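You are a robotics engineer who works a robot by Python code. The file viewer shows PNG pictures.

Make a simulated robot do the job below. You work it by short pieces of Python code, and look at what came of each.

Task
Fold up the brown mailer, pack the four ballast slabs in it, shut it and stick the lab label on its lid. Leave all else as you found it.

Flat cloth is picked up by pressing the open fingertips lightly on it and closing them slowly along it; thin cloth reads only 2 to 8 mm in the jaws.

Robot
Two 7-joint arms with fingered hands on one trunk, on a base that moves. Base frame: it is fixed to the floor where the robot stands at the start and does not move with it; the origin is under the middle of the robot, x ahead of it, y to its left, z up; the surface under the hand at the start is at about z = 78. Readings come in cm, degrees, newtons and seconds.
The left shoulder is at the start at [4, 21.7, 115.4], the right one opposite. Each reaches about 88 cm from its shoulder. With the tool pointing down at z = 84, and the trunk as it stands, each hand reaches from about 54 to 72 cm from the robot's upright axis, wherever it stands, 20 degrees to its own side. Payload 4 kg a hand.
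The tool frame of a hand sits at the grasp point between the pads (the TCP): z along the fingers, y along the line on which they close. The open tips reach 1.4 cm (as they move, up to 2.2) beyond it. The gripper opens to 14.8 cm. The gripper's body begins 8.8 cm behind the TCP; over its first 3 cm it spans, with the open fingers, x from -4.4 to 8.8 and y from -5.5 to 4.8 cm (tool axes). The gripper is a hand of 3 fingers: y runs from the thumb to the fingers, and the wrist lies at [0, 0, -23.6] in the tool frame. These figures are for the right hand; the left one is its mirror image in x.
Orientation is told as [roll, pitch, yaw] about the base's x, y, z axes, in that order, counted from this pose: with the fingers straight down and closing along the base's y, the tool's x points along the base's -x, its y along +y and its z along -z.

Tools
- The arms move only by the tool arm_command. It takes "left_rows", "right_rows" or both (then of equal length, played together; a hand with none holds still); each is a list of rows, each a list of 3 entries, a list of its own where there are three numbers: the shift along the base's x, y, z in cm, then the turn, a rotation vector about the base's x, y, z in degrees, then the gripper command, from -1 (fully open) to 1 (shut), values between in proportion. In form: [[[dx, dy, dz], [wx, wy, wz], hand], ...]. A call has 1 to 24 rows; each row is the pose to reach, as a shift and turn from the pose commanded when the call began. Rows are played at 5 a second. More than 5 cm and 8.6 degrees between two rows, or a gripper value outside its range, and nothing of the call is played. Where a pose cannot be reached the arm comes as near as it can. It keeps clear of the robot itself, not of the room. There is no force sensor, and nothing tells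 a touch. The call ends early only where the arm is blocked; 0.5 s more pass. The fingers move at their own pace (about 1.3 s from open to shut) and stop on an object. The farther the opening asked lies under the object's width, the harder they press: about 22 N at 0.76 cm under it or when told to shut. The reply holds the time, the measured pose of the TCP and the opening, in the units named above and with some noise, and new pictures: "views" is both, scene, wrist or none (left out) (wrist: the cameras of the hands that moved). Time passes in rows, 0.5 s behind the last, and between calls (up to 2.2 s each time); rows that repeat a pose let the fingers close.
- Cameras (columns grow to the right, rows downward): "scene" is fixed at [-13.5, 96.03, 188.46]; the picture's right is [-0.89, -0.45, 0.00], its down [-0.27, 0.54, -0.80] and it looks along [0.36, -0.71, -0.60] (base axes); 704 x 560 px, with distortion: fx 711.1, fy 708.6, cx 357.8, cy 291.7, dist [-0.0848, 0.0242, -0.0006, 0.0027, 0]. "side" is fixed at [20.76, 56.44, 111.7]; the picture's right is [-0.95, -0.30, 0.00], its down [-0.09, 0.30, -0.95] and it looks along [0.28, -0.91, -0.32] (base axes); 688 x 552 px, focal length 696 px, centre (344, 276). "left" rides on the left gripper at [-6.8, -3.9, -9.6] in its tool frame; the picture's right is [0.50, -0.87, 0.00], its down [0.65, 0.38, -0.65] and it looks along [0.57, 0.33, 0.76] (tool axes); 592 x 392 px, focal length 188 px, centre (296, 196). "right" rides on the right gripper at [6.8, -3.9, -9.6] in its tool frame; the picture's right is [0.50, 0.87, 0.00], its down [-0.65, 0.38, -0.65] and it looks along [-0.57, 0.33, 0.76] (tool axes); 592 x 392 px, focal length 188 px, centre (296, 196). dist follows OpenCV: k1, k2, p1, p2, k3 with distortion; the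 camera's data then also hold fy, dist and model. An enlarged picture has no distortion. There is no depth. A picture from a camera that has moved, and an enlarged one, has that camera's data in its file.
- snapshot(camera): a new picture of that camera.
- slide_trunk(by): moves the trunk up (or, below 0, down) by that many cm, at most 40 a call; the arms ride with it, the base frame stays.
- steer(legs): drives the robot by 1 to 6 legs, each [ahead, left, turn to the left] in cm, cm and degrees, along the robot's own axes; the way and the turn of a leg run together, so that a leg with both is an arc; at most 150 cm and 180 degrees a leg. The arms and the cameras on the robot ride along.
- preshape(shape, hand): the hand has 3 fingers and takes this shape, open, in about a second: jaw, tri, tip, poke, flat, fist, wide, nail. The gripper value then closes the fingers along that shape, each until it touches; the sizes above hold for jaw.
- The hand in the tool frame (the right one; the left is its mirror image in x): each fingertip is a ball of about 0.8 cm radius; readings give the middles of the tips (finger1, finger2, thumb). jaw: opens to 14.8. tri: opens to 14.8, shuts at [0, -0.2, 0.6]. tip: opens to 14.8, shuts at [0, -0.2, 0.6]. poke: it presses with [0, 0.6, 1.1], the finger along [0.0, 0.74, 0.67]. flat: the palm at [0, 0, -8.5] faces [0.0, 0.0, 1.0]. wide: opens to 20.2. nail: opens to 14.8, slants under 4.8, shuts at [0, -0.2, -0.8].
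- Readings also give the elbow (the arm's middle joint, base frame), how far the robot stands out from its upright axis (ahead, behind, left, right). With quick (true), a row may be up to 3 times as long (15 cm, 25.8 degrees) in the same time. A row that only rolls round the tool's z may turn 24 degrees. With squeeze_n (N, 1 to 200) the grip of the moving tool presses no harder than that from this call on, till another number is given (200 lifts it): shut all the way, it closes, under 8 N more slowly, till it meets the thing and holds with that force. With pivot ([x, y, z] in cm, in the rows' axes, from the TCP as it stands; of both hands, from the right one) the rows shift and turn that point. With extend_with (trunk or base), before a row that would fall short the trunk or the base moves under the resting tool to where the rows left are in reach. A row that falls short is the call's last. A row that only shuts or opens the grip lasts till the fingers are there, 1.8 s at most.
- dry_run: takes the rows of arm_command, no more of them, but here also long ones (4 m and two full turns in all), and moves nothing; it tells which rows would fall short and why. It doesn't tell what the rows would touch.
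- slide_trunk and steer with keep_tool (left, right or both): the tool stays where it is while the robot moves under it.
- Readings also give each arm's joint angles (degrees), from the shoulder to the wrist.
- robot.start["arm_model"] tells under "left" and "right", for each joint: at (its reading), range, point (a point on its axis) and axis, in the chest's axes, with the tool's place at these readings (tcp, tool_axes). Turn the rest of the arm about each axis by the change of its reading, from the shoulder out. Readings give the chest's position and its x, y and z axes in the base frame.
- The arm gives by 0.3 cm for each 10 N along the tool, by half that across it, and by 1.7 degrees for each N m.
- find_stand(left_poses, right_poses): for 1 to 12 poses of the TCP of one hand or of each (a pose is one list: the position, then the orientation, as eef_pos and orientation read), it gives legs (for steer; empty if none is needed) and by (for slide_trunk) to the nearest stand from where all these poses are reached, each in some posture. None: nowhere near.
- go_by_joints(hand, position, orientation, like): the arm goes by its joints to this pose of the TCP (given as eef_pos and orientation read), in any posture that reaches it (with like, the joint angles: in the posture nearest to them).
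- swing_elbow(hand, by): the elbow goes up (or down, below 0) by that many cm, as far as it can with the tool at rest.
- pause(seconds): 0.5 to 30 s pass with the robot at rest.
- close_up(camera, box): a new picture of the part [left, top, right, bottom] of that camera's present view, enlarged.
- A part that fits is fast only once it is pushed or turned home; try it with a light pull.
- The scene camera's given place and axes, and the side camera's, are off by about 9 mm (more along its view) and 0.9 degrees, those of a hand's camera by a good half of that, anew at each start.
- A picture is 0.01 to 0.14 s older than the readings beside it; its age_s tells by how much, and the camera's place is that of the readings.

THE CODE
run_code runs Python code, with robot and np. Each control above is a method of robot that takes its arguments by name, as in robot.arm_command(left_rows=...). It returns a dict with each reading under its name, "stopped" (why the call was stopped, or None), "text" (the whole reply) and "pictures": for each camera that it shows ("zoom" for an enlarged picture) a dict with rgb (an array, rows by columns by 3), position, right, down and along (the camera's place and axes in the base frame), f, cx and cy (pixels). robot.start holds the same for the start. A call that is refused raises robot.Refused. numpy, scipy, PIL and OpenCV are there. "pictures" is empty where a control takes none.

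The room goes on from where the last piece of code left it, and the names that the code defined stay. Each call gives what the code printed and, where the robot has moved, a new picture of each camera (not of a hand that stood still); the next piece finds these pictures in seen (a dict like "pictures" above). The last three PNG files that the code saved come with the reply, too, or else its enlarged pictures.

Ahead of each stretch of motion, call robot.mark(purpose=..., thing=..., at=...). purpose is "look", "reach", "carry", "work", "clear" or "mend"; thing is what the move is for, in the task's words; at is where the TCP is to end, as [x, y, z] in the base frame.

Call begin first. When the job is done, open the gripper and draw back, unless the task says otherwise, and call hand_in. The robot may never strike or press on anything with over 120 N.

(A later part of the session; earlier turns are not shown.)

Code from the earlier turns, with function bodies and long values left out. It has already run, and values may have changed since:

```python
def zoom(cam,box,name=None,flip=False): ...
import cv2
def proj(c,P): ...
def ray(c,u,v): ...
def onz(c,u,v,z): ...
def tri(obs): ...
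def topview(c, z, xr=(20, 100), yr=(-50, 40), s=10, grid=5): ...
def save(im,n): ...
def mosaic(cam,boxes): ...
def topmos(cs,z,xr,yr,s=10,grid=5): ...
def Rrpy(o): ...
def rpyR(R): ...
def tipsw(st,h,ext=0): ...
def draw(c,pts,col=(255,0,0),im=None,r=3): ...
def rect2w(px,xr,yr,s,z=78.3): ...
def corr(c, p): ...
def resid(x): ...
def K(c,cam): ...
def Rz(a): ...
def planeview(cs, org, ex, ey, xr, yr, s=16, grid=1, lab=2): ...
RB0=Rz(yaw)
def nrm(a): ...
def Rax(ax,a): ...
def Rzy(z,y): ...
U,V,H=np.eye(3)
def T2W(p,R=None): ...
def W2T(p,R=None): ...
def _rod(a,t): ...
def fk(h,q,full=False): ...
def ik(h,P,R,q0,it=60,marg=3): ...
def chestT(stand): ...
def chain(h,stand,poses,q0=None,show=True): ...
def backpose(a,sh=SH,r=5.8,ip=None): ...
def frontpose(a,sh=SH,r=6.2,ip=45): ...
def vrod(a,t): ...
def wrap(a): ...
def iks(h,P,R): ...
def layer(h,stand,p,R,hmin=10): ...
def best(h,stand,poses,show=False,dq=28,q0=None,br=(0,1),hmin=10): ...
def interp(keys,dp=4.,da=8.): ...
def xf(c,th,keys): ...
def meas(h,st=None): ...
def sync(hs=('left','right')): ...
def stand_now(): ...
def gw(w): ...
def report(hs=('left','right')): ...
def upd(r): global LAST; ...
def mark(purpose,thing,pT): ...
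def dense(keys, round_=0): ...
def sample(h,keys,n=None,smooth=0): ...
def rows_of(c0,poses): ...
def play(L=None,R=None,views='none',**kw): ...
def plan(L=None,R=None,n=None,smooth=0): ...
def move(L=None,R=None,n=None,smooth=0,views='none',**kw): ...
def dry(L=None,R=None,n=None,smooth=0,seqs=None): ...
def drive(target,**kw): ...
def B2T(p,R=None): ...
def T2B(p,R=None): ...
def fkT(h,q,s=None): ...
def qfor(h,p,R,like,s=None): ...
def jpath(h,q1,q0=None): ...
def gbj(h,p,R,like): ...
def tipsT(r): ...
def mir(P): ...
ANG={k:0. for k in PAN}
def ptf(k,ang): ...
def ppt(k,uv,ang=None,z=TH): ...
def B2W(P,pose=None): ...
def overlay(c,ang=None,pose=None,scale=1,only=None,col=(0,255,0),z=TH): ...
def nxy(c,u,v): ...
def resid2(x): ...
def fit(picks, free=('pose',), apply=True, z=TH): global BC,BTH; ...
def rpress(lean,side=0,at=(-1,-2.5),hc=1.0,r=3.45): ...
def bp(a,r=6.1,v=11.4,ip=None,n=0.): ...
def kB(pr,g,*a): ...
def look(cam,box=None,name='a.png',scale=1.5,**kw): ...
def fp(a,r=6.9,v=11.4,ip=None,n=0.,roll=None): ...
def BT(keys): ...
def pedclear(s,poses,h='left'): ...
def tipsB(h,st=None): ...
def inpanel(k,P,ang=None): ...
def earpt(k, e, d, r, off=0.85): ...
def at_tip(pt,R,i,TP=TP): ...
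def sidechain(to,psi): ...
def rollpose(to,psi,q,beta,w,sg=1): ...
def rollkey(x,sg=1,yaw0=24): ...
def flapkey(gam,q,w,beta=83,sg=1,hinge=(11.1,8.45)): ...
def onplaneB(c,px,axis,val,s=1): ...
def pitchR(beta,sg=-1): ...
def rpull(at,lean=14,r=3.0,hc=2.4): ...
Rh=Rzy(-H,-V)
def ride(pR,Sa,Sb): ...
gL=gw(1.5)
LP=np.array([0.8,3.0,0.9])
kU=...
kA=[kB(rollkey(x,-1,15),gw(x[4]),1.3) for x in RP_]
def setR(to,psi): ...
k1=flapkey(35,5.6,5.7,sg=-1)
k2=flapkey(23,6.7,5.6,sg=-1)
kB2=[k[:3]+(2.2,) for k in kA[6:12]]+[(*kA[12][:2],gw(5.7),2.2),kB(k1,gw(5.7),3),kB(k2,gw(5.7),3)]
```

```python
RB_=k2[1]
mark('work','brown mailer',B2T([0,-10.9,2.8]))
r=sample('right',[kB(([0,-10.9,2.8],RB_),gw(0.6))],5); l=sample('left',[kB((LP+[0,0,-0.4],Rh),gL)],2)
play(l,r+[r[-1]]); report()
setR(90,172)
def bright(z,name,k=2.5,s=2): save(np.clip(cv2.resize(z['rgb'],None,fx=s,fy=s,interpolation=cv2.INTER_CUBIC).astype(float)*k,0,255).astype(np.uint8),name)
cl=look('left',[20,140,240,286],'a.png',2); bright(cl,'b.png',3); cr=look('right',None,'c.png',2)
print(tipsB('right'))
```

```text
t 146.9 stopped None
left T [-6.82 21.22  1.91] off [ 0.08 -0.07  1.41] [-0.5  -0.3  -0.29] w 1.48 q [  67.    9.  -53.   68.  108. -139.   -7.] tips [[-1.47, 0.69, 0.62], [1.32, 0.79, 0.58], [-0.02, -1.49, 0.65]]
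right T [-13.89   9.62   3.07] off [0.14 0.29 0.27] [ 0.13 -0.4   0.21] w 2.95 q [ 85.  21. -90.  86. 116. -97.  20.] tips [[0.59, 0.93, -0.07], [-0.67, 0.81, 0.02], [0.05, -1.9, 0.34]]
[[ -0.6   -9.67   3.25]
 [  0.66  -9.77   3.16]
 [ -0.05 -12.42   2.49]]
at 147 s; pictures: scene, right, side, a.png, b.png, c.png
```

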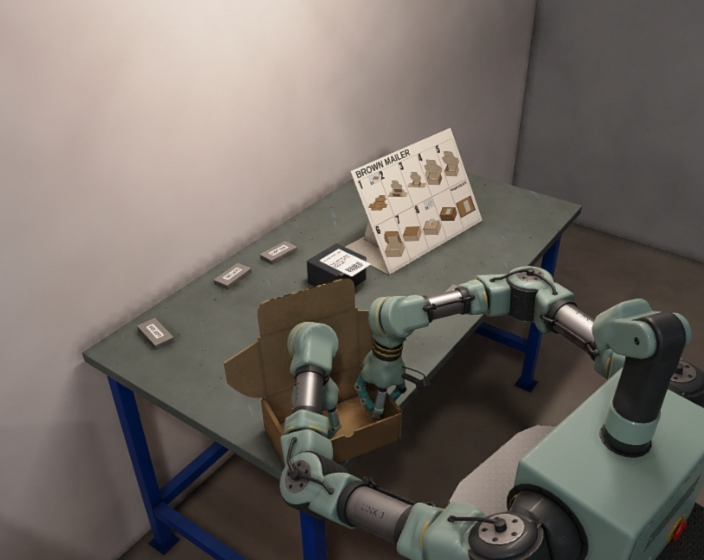

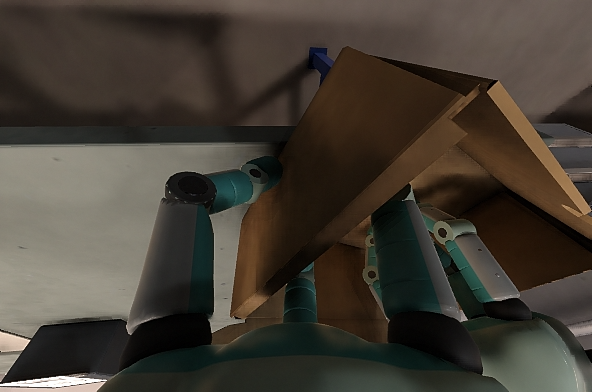

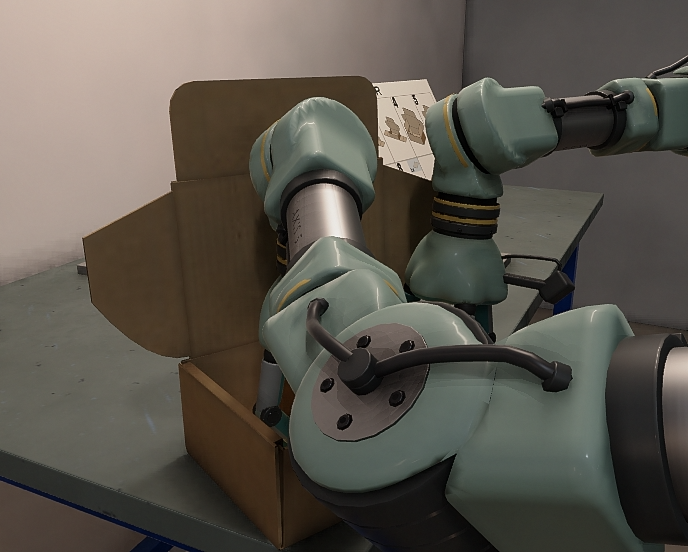

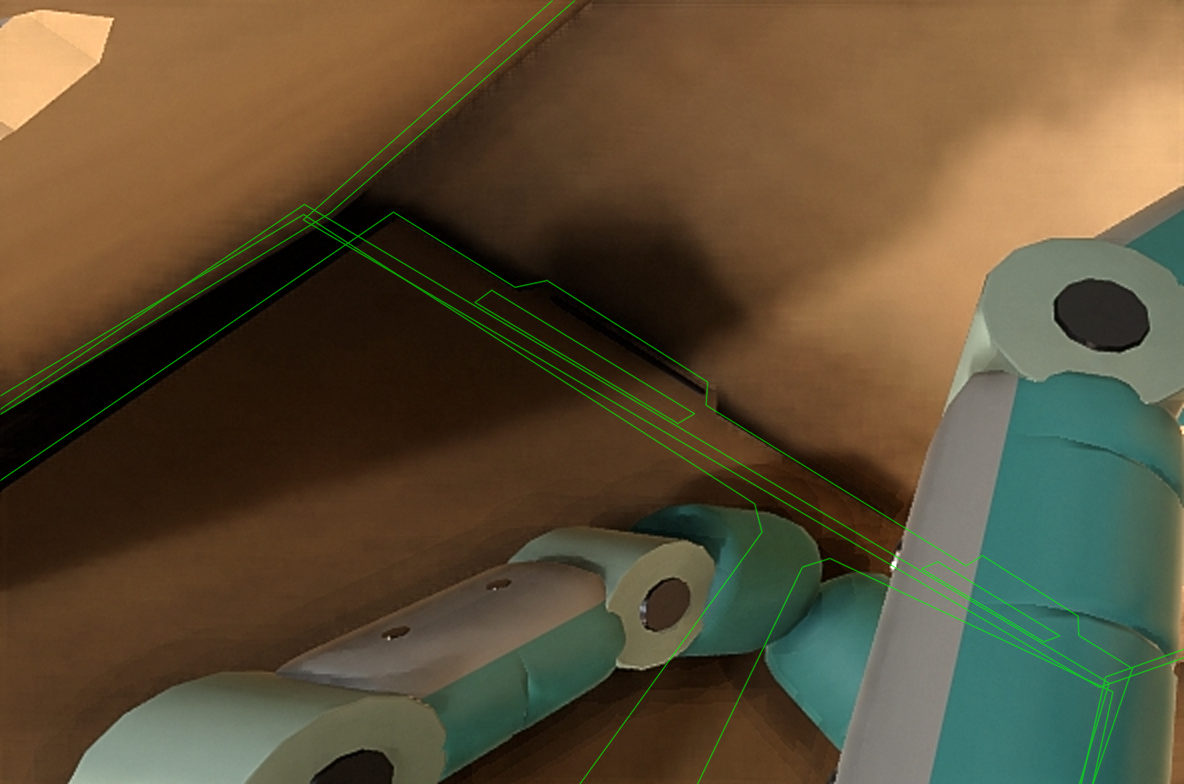

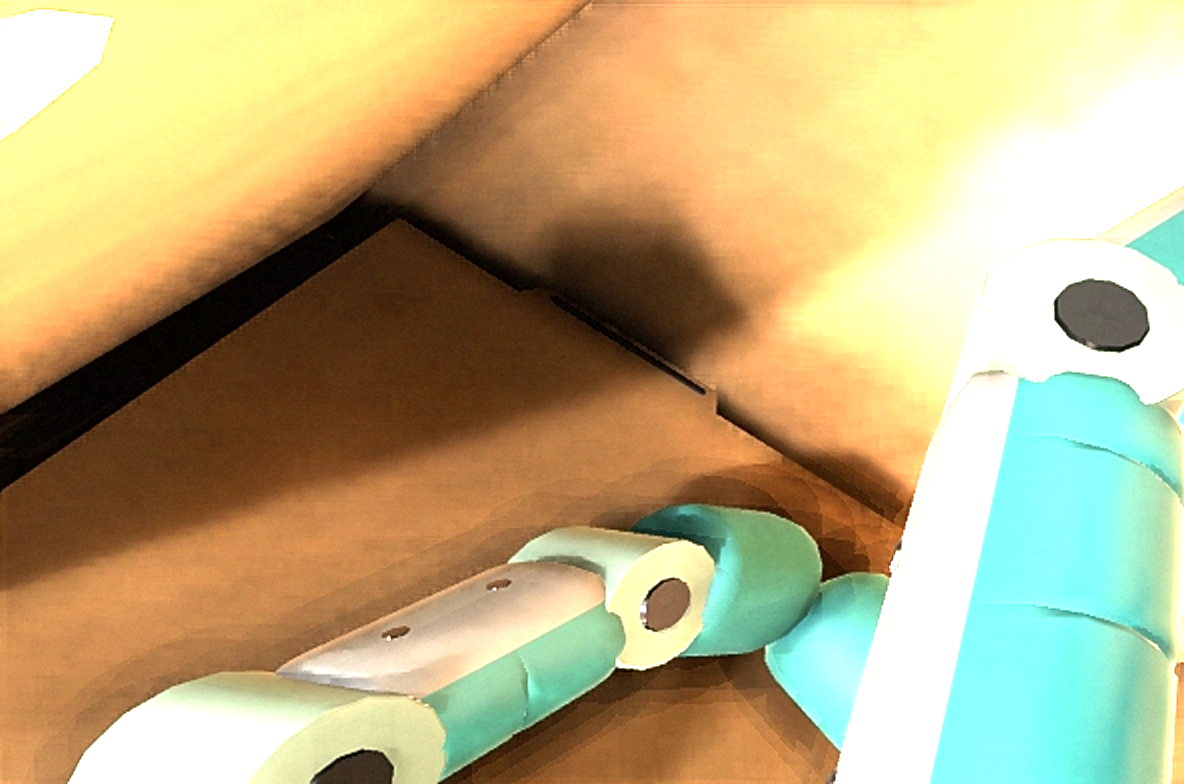

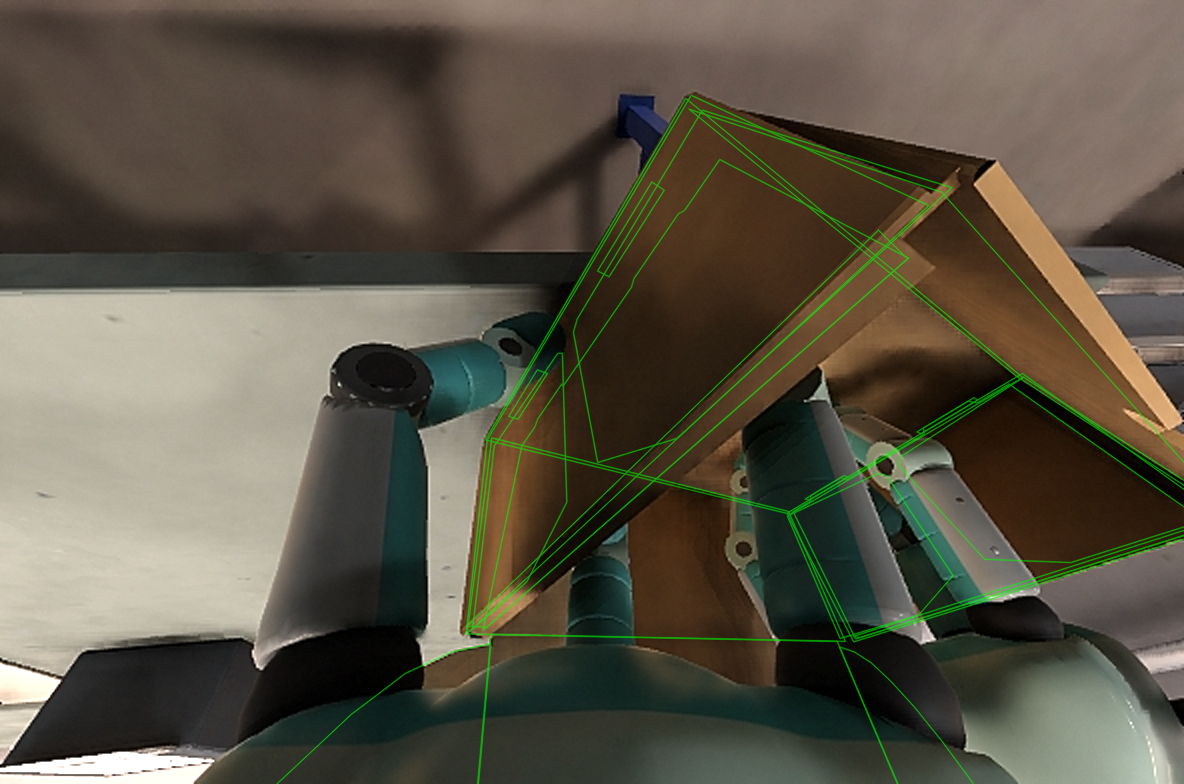

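```python
R12=Rax(U,5)@RB_; print(RB_[:,2],R12[:,2])
r=sample('right',[kB(([0,-10.9,3.3],Rax(U,2)@RB_),gw(0.6)),kB(([0,-11.35,3.55],R12),gw(0.6))],5)
mark('work','brown mailer',r[-1][0])
play(None,r); report()
setR(90,180)
cl=look('left',[20,140,240,286],'a.png',2); bright(cl,'b.png',3); cr=look('right',None,'c.png',2)
print(tipsB('right'))
```

```text
[ 0.    0.12 -0.99] [ 0.    0.21 -0.98]
t 148.7 stopped None
left T [-6.77 21.21  1.9 ] off [ 0.14 -0.08  1.4 ] [-0.36 -0.04 -0.19] w 1.48 q [  67.    9.  -53.   68.  108. -139.   -7.] tips [[-1.43, 0.82, 0.58], [1.39, 0.69, 0.59], [-0.01, -1.39, 0.65]]
right T [-14.24   9.11   3.09] off [ 0.01  0.18 -0.46] [-0.09  0.27  0.51] w 2.36 q [ 83.  25. -87.  90. 114. -93.  18.] tips [[0.67, 0.57, 0.1], [-0.69, 0.56, 0.1], [-0.01, -1.42, 0.24]]
[[ -0.75 -10.62   3.11]
 [  0.61 -10.61   3.1 ]
 [ -0.06 -12.53   2.56]]
at 149 s; pictures: scene, right, side, a.png, b.png, c.png
```

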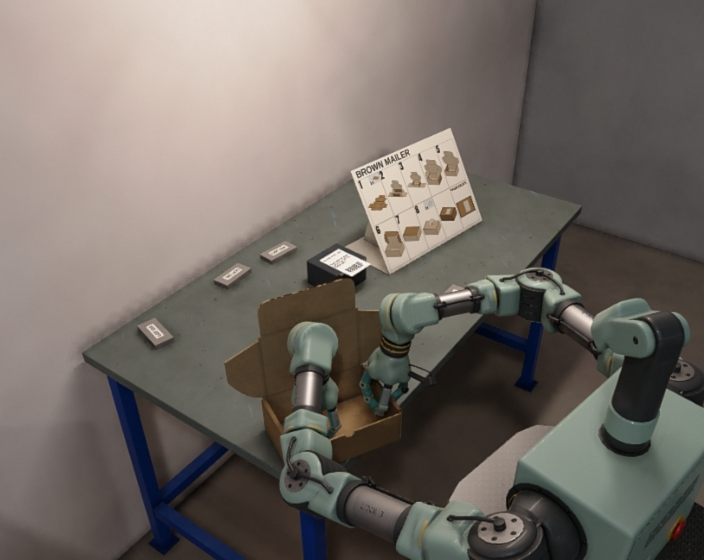

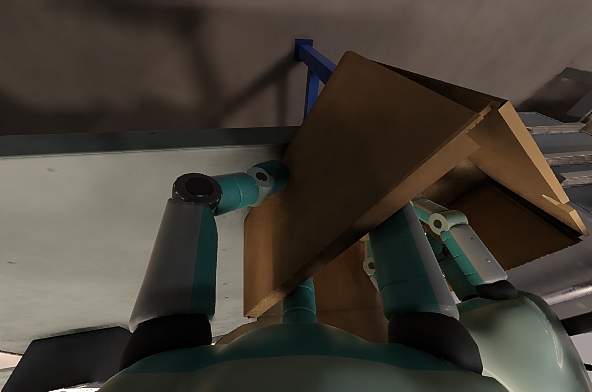

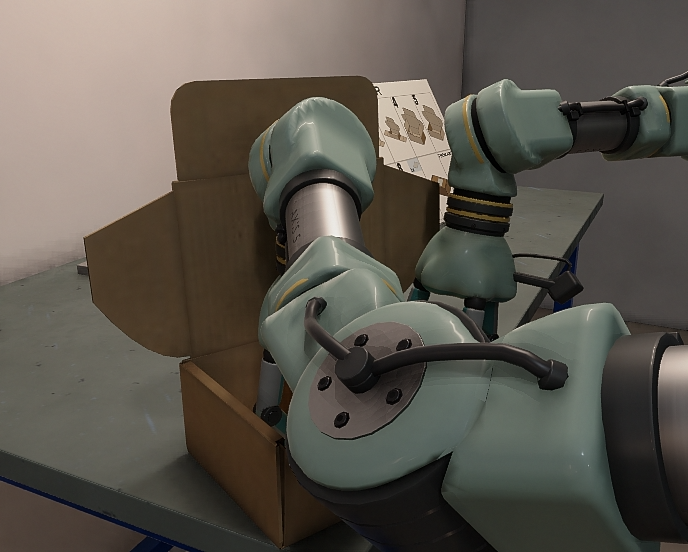

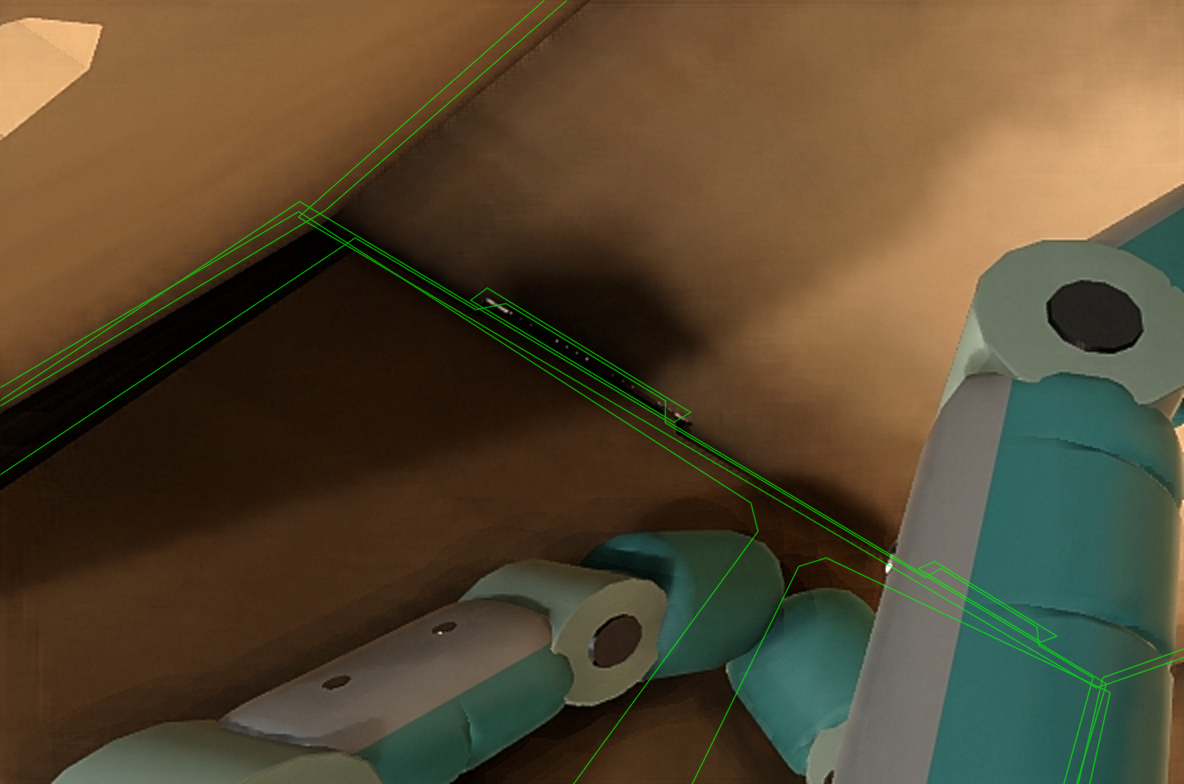

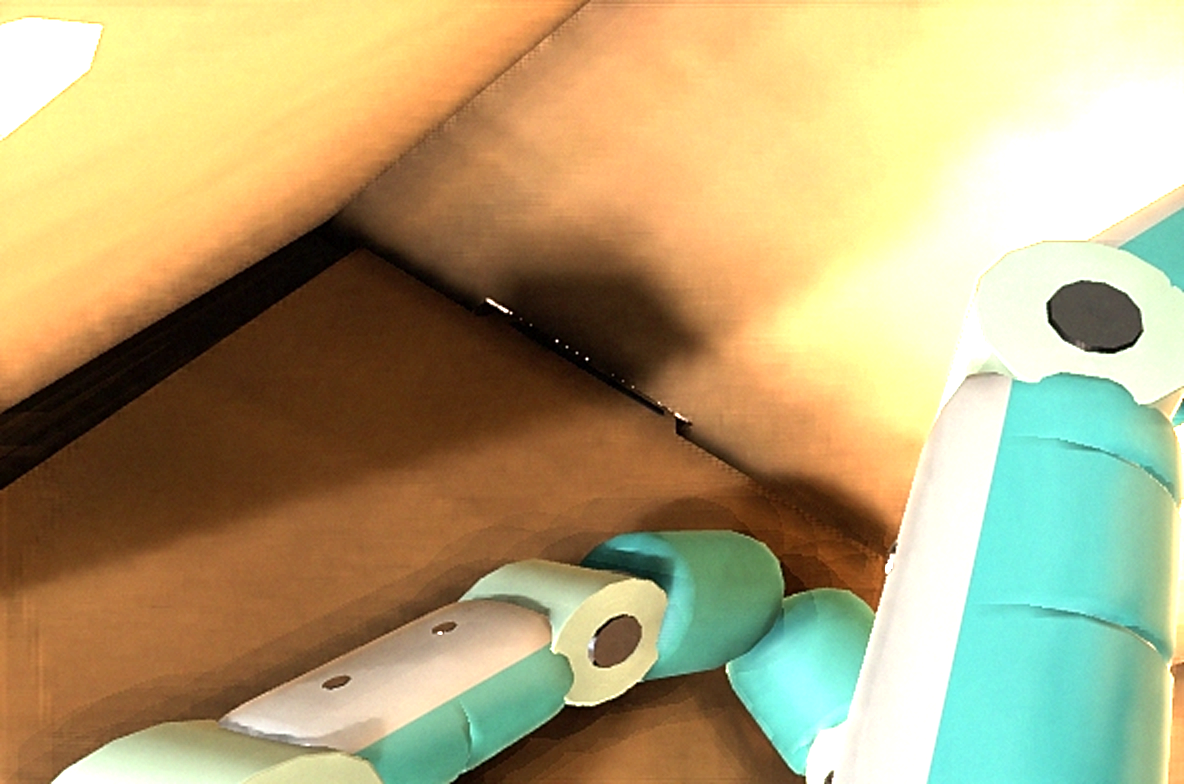

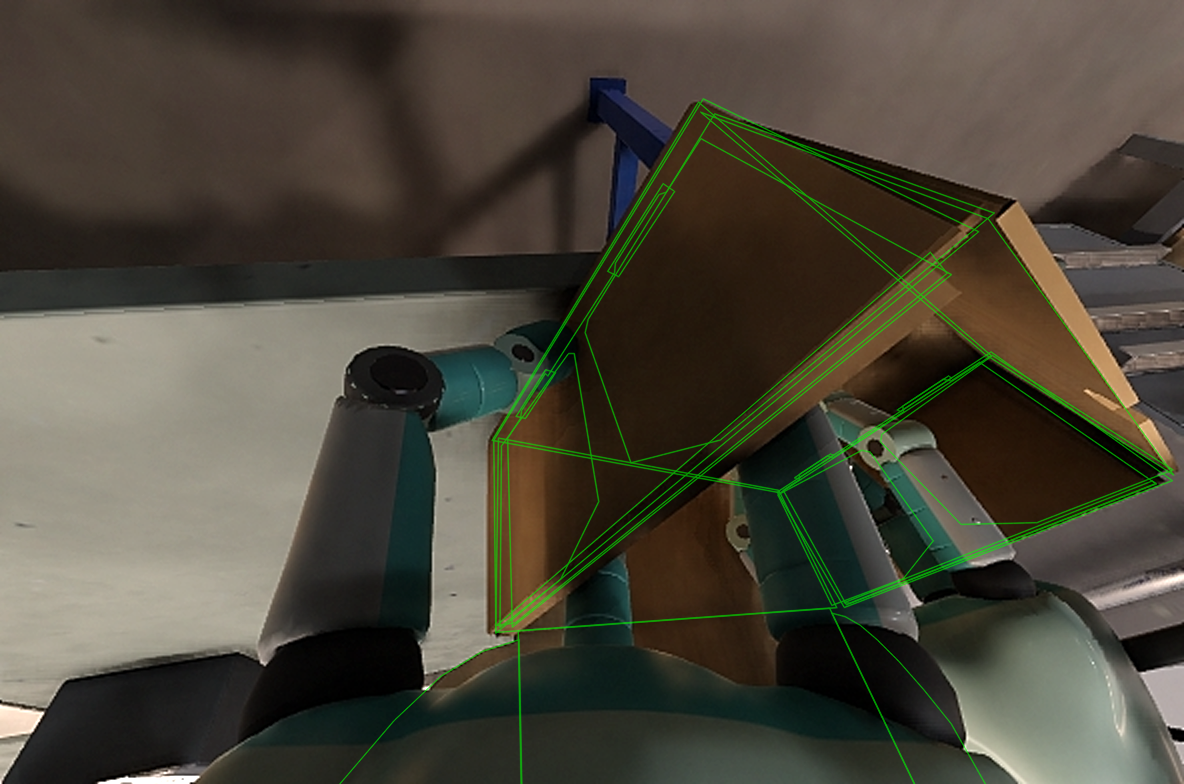

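```python
r=sample('right',[kB(([0,-11.25,2.55],Rax(U,1)@RB_),gw(0.6))],3)
l=sample('left',[kB((LP+[0,0,0.3],Rh),gL)],2)
mark('work','brown mailer',r[-1][0])
play(l,r); report()
z=zoom('left',[90,170,165,220]); bright(z,'a.png',3); 
z=zoom('scene',[340,370,410,440]); bright(z,'b.png',2.2,1.5)
print(tipsB('right'))
```

```text
t 149.9 stopped None
left T [-6.93 21.19  1.91] off [-0.02 -0.1   0.71] [-0.22  0.   -0.19] w 1.39 q [  67.    9.  -53.   68.  109. -139.   -7.] tips [[-1.21, 0.8, 0.56], [1.39, 0.69, 0.59], [0.01, -1.61, 0.57]]
right T [-14.27   9.02   2.99] off [-0.08  0.    0.44] [-0.   -0.22  0.21] w 2.2 q [ 85.  23. -90.  88. 115. -96.  20.] tips [[0.54, 0.74, 0.15], [-0.66, 0.69, 0.03], [0.01, -1.33, 0.29]]
[[ -0.61 -10.53   2.94]
 [  0.59 -10.59   3.06]
 [ -0.07 -12.56   2.52]]
at 150 s; pictures: scene, right, side, a.png, b.png
```

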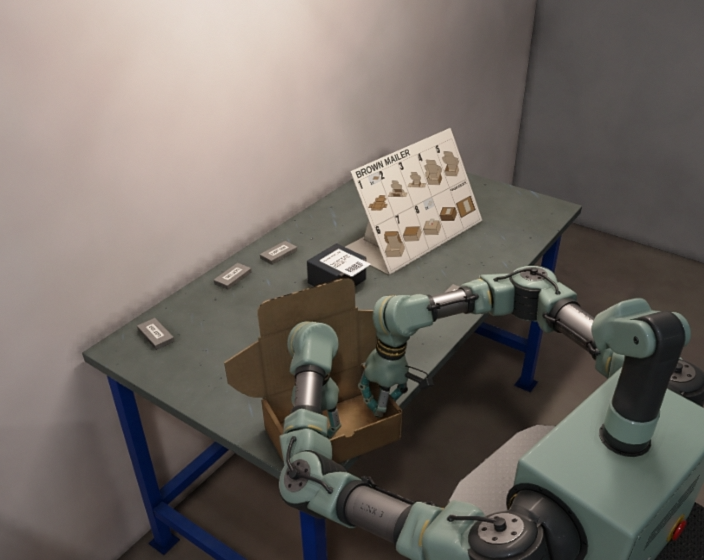

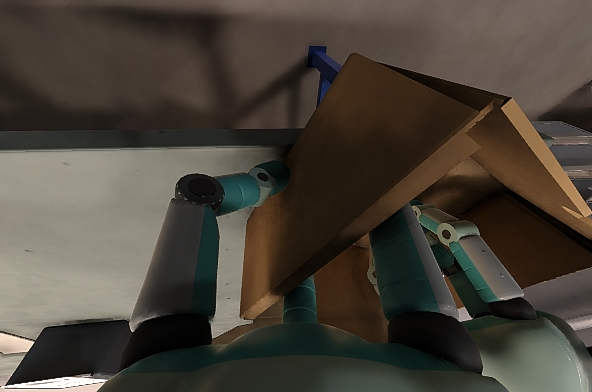

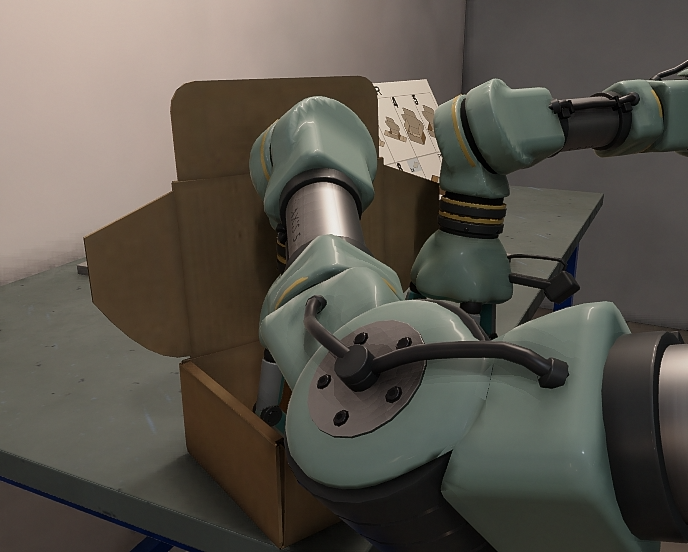

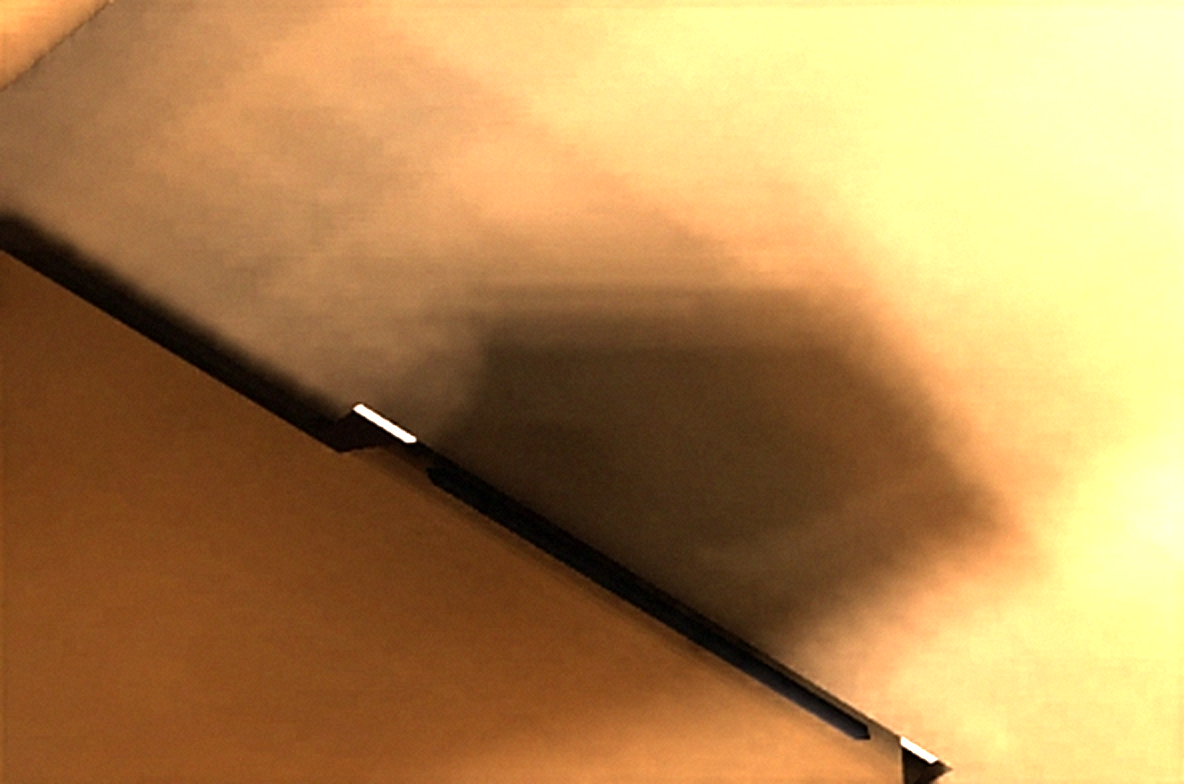

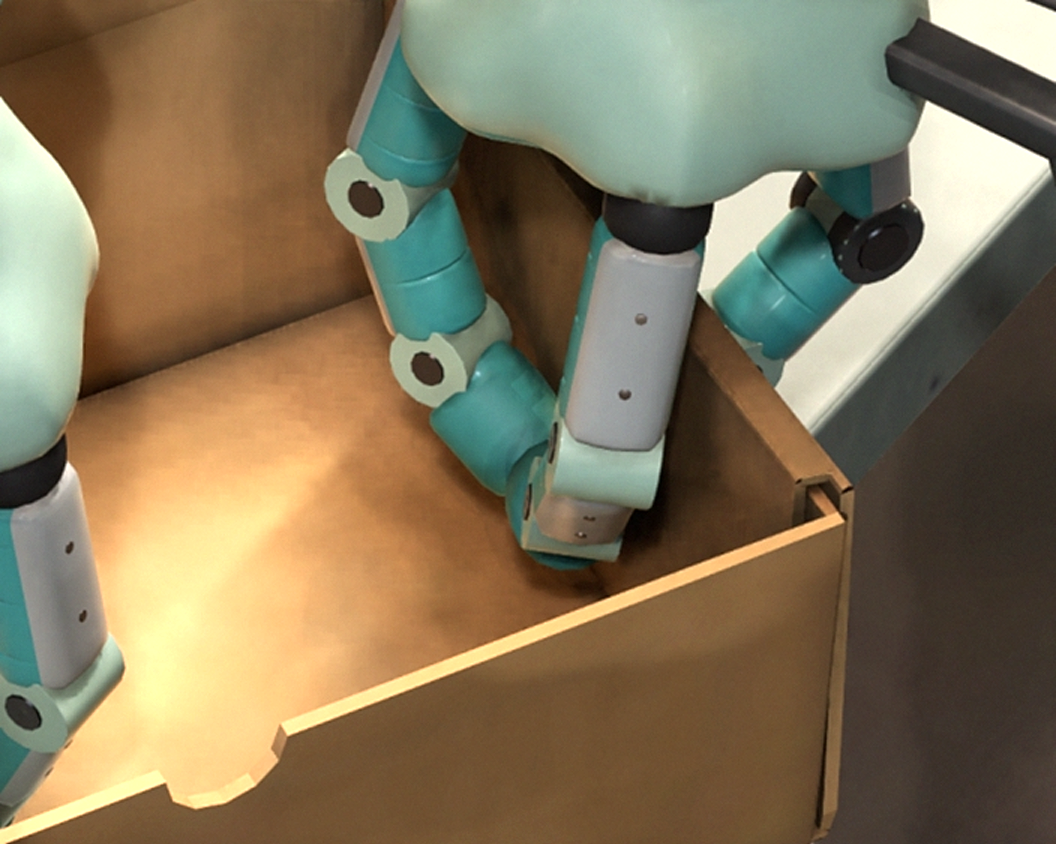

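```python
zs=[K(zoom('scene',b),'scene') for b in([120,300,190,360],[200,248,310,300],[420,272,485,322])]
ims=[]
for z,(u0,v0) in zip([zs[0],zs[1],zs[1],zs[2]],[(45.7,17.2),(47.4,-11.3),(44.8,-27.1),(-6.6,-36.3)]):
    ims.append(planeview([z],T2W([0,0,1.65]),RB0@U,RB0@V,(round(u0)-8,round(u0)+8),(round(v0)-8,round(v0)+8),s=36))
save(np.vstack([np.hstack(ims[:2]),np.hstack(ims[2:])]),'a.png')
zz=[K(zoom('scene',b),'scene') for b in([60,200,360,440],[250,150,550,390])]
save(planeview(zz,T2W([0,0,0.05]),RB0@U,RB0@V,(-20,62),(-50,40),s=12,grid=5,lab=5),'b.png')
zoom('scene',[420,300,704,560],'c.png')
```

```text
at 150 s; pictures: a.png, b.png, c.png
```

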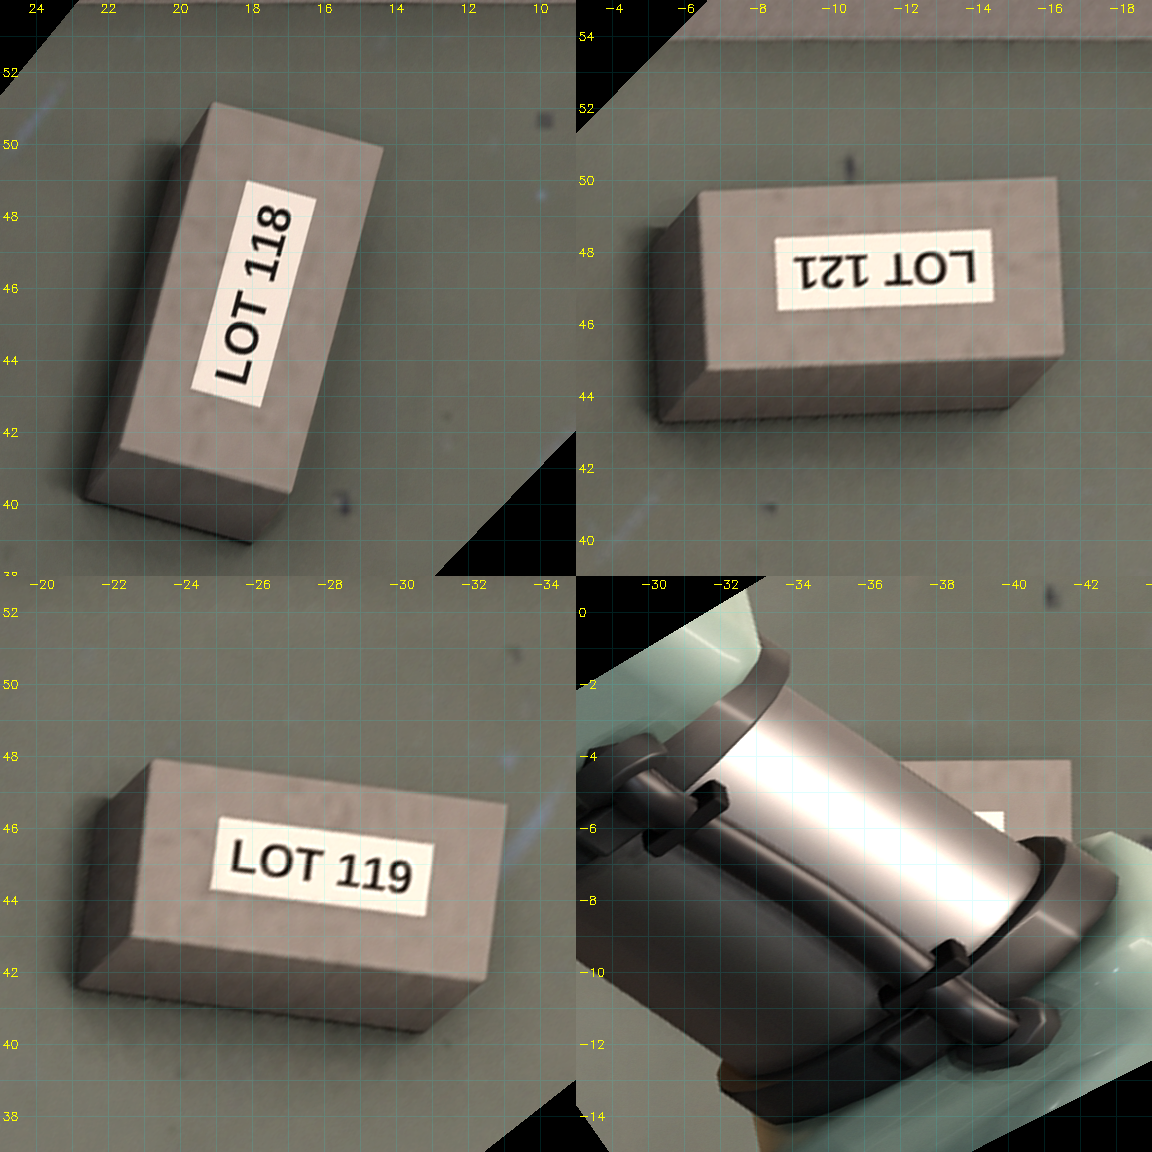

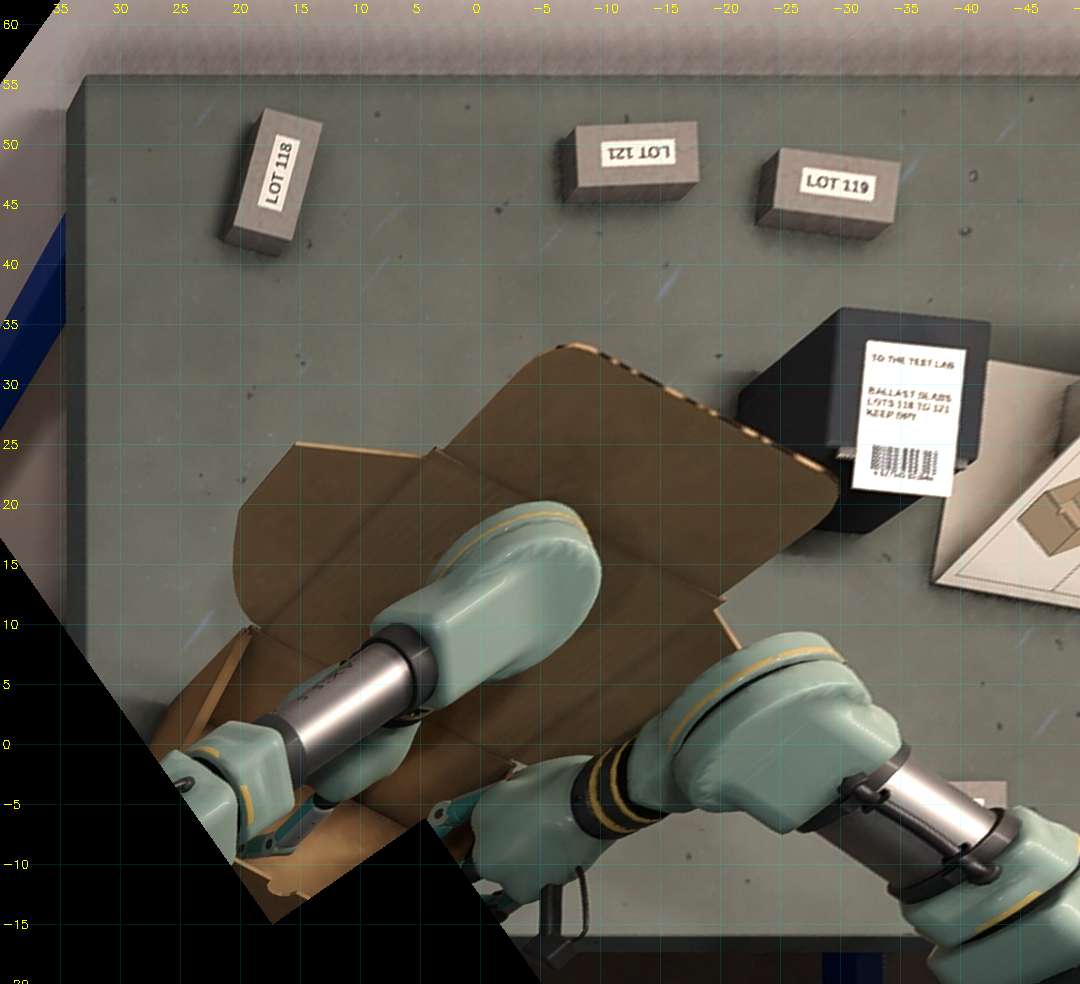

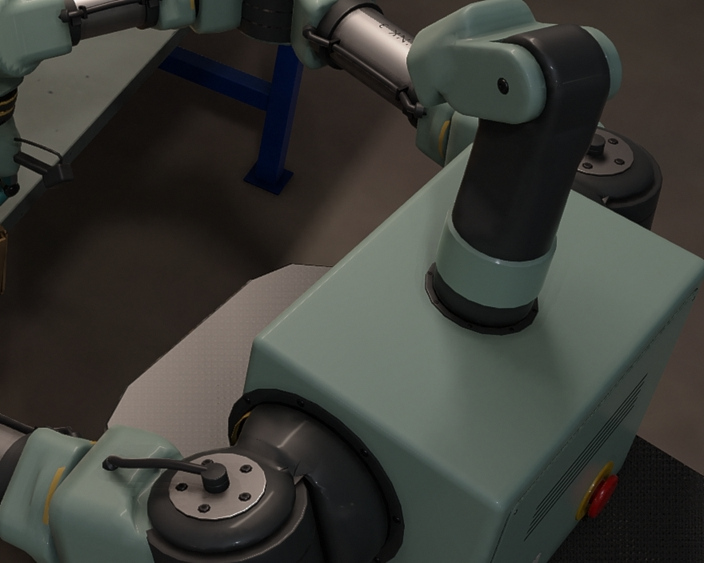

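```python
s0=K(robot.snapshot(camera='scene')['pictures']['scene'],'scene')
z=K(zoom('scene',[0,380,226,560]),'scene'); bright(z,'a.png',2.5,1.5)
save(np.clip(planeview([s0],T2W([0,0,-77.93]),RB0@U,RB0@V,(20,100),(-60,50),s=9,grid=5,lab=10)*1.6,0,255).astype(np.uint8),'b.png')
lz=K(zoom('scene',[295,235,385,307]),'scene'); bright(lz,'c.png',1.2,1.5)
```

```text
at 150 s; pictures: a.png, b.png, c.png
```

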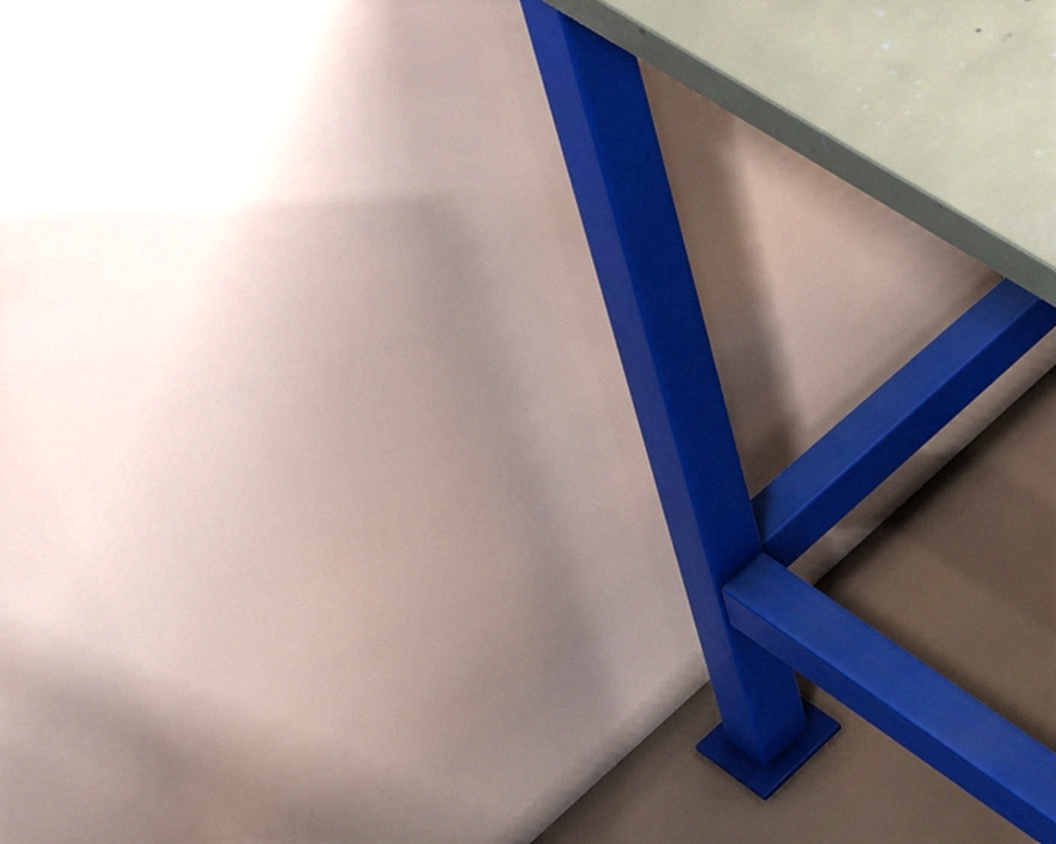

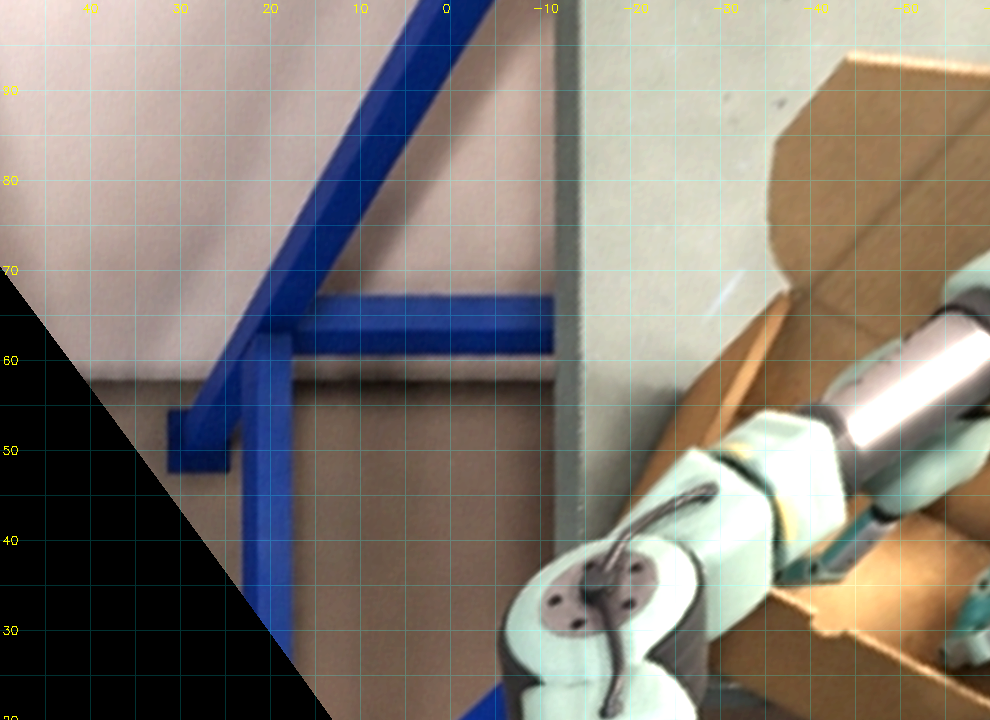

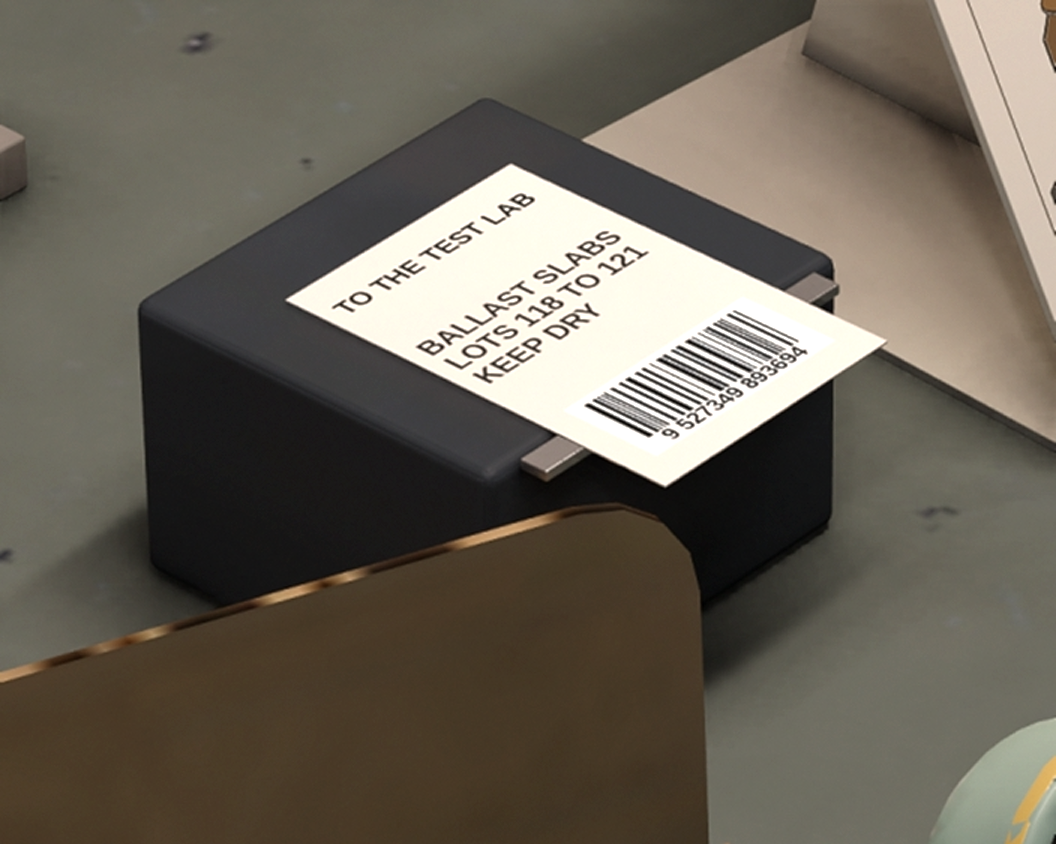

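```python
SL={118:(45.74,18.0,-15.1),121:(47.42,-11.5,-87.6),119:(44.84,-27.86,-97.3),120:(-6.6,-36.7,-90)}
def dirv(a): a=np.radians(a); return np.array([np.cos(a),np.sin(a),0])
def hookpose(uv,ya,lean,r=2.2,hc=1.0):
    d=dirv(ya); l=np.radians(lean); R=Rzy(-d*np.sin(l)-H*np.cos(l),d*np.cos(l)-H*np.sin(l))
    return np.array([uv[0],uv[1],hc])-R@np.array([0,r/2,0.6]),R
def grasppose(uv,ya,h=1.55,r=4.33): return np.array([uv[0],uv[1],h])+dirv(ya)*r/4,Rzy(-H,dirv(ya))
def lidpt(al,s,d,v):
    a=np.radians(al); sh=np.array([-np.cos(a),0,np.sin(a)]); dh=np.array([-np.sin(a),0,-np.cos(a)])
    return np.array([7.85,v,8.35])+s*sh+d*dh
def wingpose(al,phi,sg,yaw,pitch,s=10.6,d=6.2):
    f=np.radians(phi); p=lidpt(al,s,d*np.sin(f),sg*(10.65+d*np.cos(f)))
    yw=np.radians(yaw); zh=np.array([np.sin(yw),-sg*np.cos(yw),0]); y=np.array([np.cos(yw),sg*np.sin(yw),0]); b=np.radians(pitch)
    return p,Rzy(zh*np.cos(b)-H*np.sin(b),y)
def wingseq(sg,pitch=25): return [wingpose(94,f,sg,15+f*0.55,pitch) for f in(0,30,60,92)]+[wingpose(a,92,sg,66,pitch) for a in(75,58,42)]
bc,th=(0,17.5),52
def slabseq(n,pull,lean):
    u,v,a=SL[n]; c=np.array([u,v,0])
    if n==118: ya=a+180; ext=4.96; ga=a+90+15
    else: ya=a+270; ext=2.46; ga=ya
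    d=dirv(ya); t=c-d*(ext+1.4); c2=c+dirv(ya+(15 if n==118 else 0))*pull
    return [hookpose(t[:2],ya,lean,hc=5),hookpose(t[:2],ya,lean),hookpose((c2-d*(ext+.8))[:2],ya,max(lean-20,8)),grasppose(c2[:2],ga,6),grasppose(c2[:2],ga),grasppose(c2[:2],ga,12)]
place=xf(bc,th,[grasppose((0,-3.6),90,12),grasppose((0,-3.6),90,1.8),grasppose((0,3.6),90,3.4)])
for A in([-44,-5,75,108.3],[-44,-5,75,114],[-44,-8,70,112],[-44,-10,80,112],[-45,-8,65,112]):
    out=[round(best('right',A,interp(slabseq(n,p,l)+[(np.array([15,-5,13.]),Rzy(-H,dirv(150)))]+place),br=(1,))) for n,p,l in((118,14,38),(121,9,28),(119,7,28))]
    print(A,out,'place',round(best('right',A,interp(place),br=(1,))),'120',[round(best('right',A,interp([grasppose(SL[120][:2],y,h) for h in(1.5,12)]+place),br=(1,))) for y in(0,180)])
for S2 in([-50,-14.3,28,108.3],[-50,-14.3,28,114],[-50,-14.3,28,120],[-46,-20,50,114],[-45,-16,55,114],[-48,-20,45,114]):
    print(S2,'120',[round(best('right',S2,interp([grasppose(SL[120][:2],y,h) for h in(1.5,12)]+place),br=(1,))) for y in(0,180)],
      'wings',[[round(best(h,S2,interp(xf(bc,th,wingseq(sg,pt))),br=(1,))) for pt in(20,40)] for h,sg in(('left',1),('right',-1))])
```

```text
[-44, -5, 75, 108.3] [-200, 6, 6] place 13 120 [-12, -14]
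[-44, -5, 75, 114] [-200, 5, -199] place 13 120 [-13, -16]
[-44, -8, 70, 112] [-200, 11, 11] place 21 120 [-14, -17]
[-44, -10, 80, 112] [-200, 9, 9] place 17 120 [-14, -17]
[-45, -8, 65, 112] [-200, -200, 2] place 26 120 [-12, -15]
[-50, -14.3, 28, 108.3] 120 [9, -3] wings [[4, -13], [-200, -200]]
[-50, -14.3, 28, 114] 120 [9, 4] wings [[3, 3], [-200, -200]]
[-50, -14.3, 28, 120] 120 [9, 6] wings [[1, 5], [-200, -200]]
[-46, -20, 50, 114] 120 [-10, -14] wings [[10, 14], [-200, 13]]
[-45, -16, 55, 114] 120 [-13, -16] wings [[5, 7], [11, 11]]
[-48, -20, 45, 114] 120 [-5, -9] wings [[11, 13], [-200, -200]]
at 150 s; pictures: none, as the robot has not moved
```

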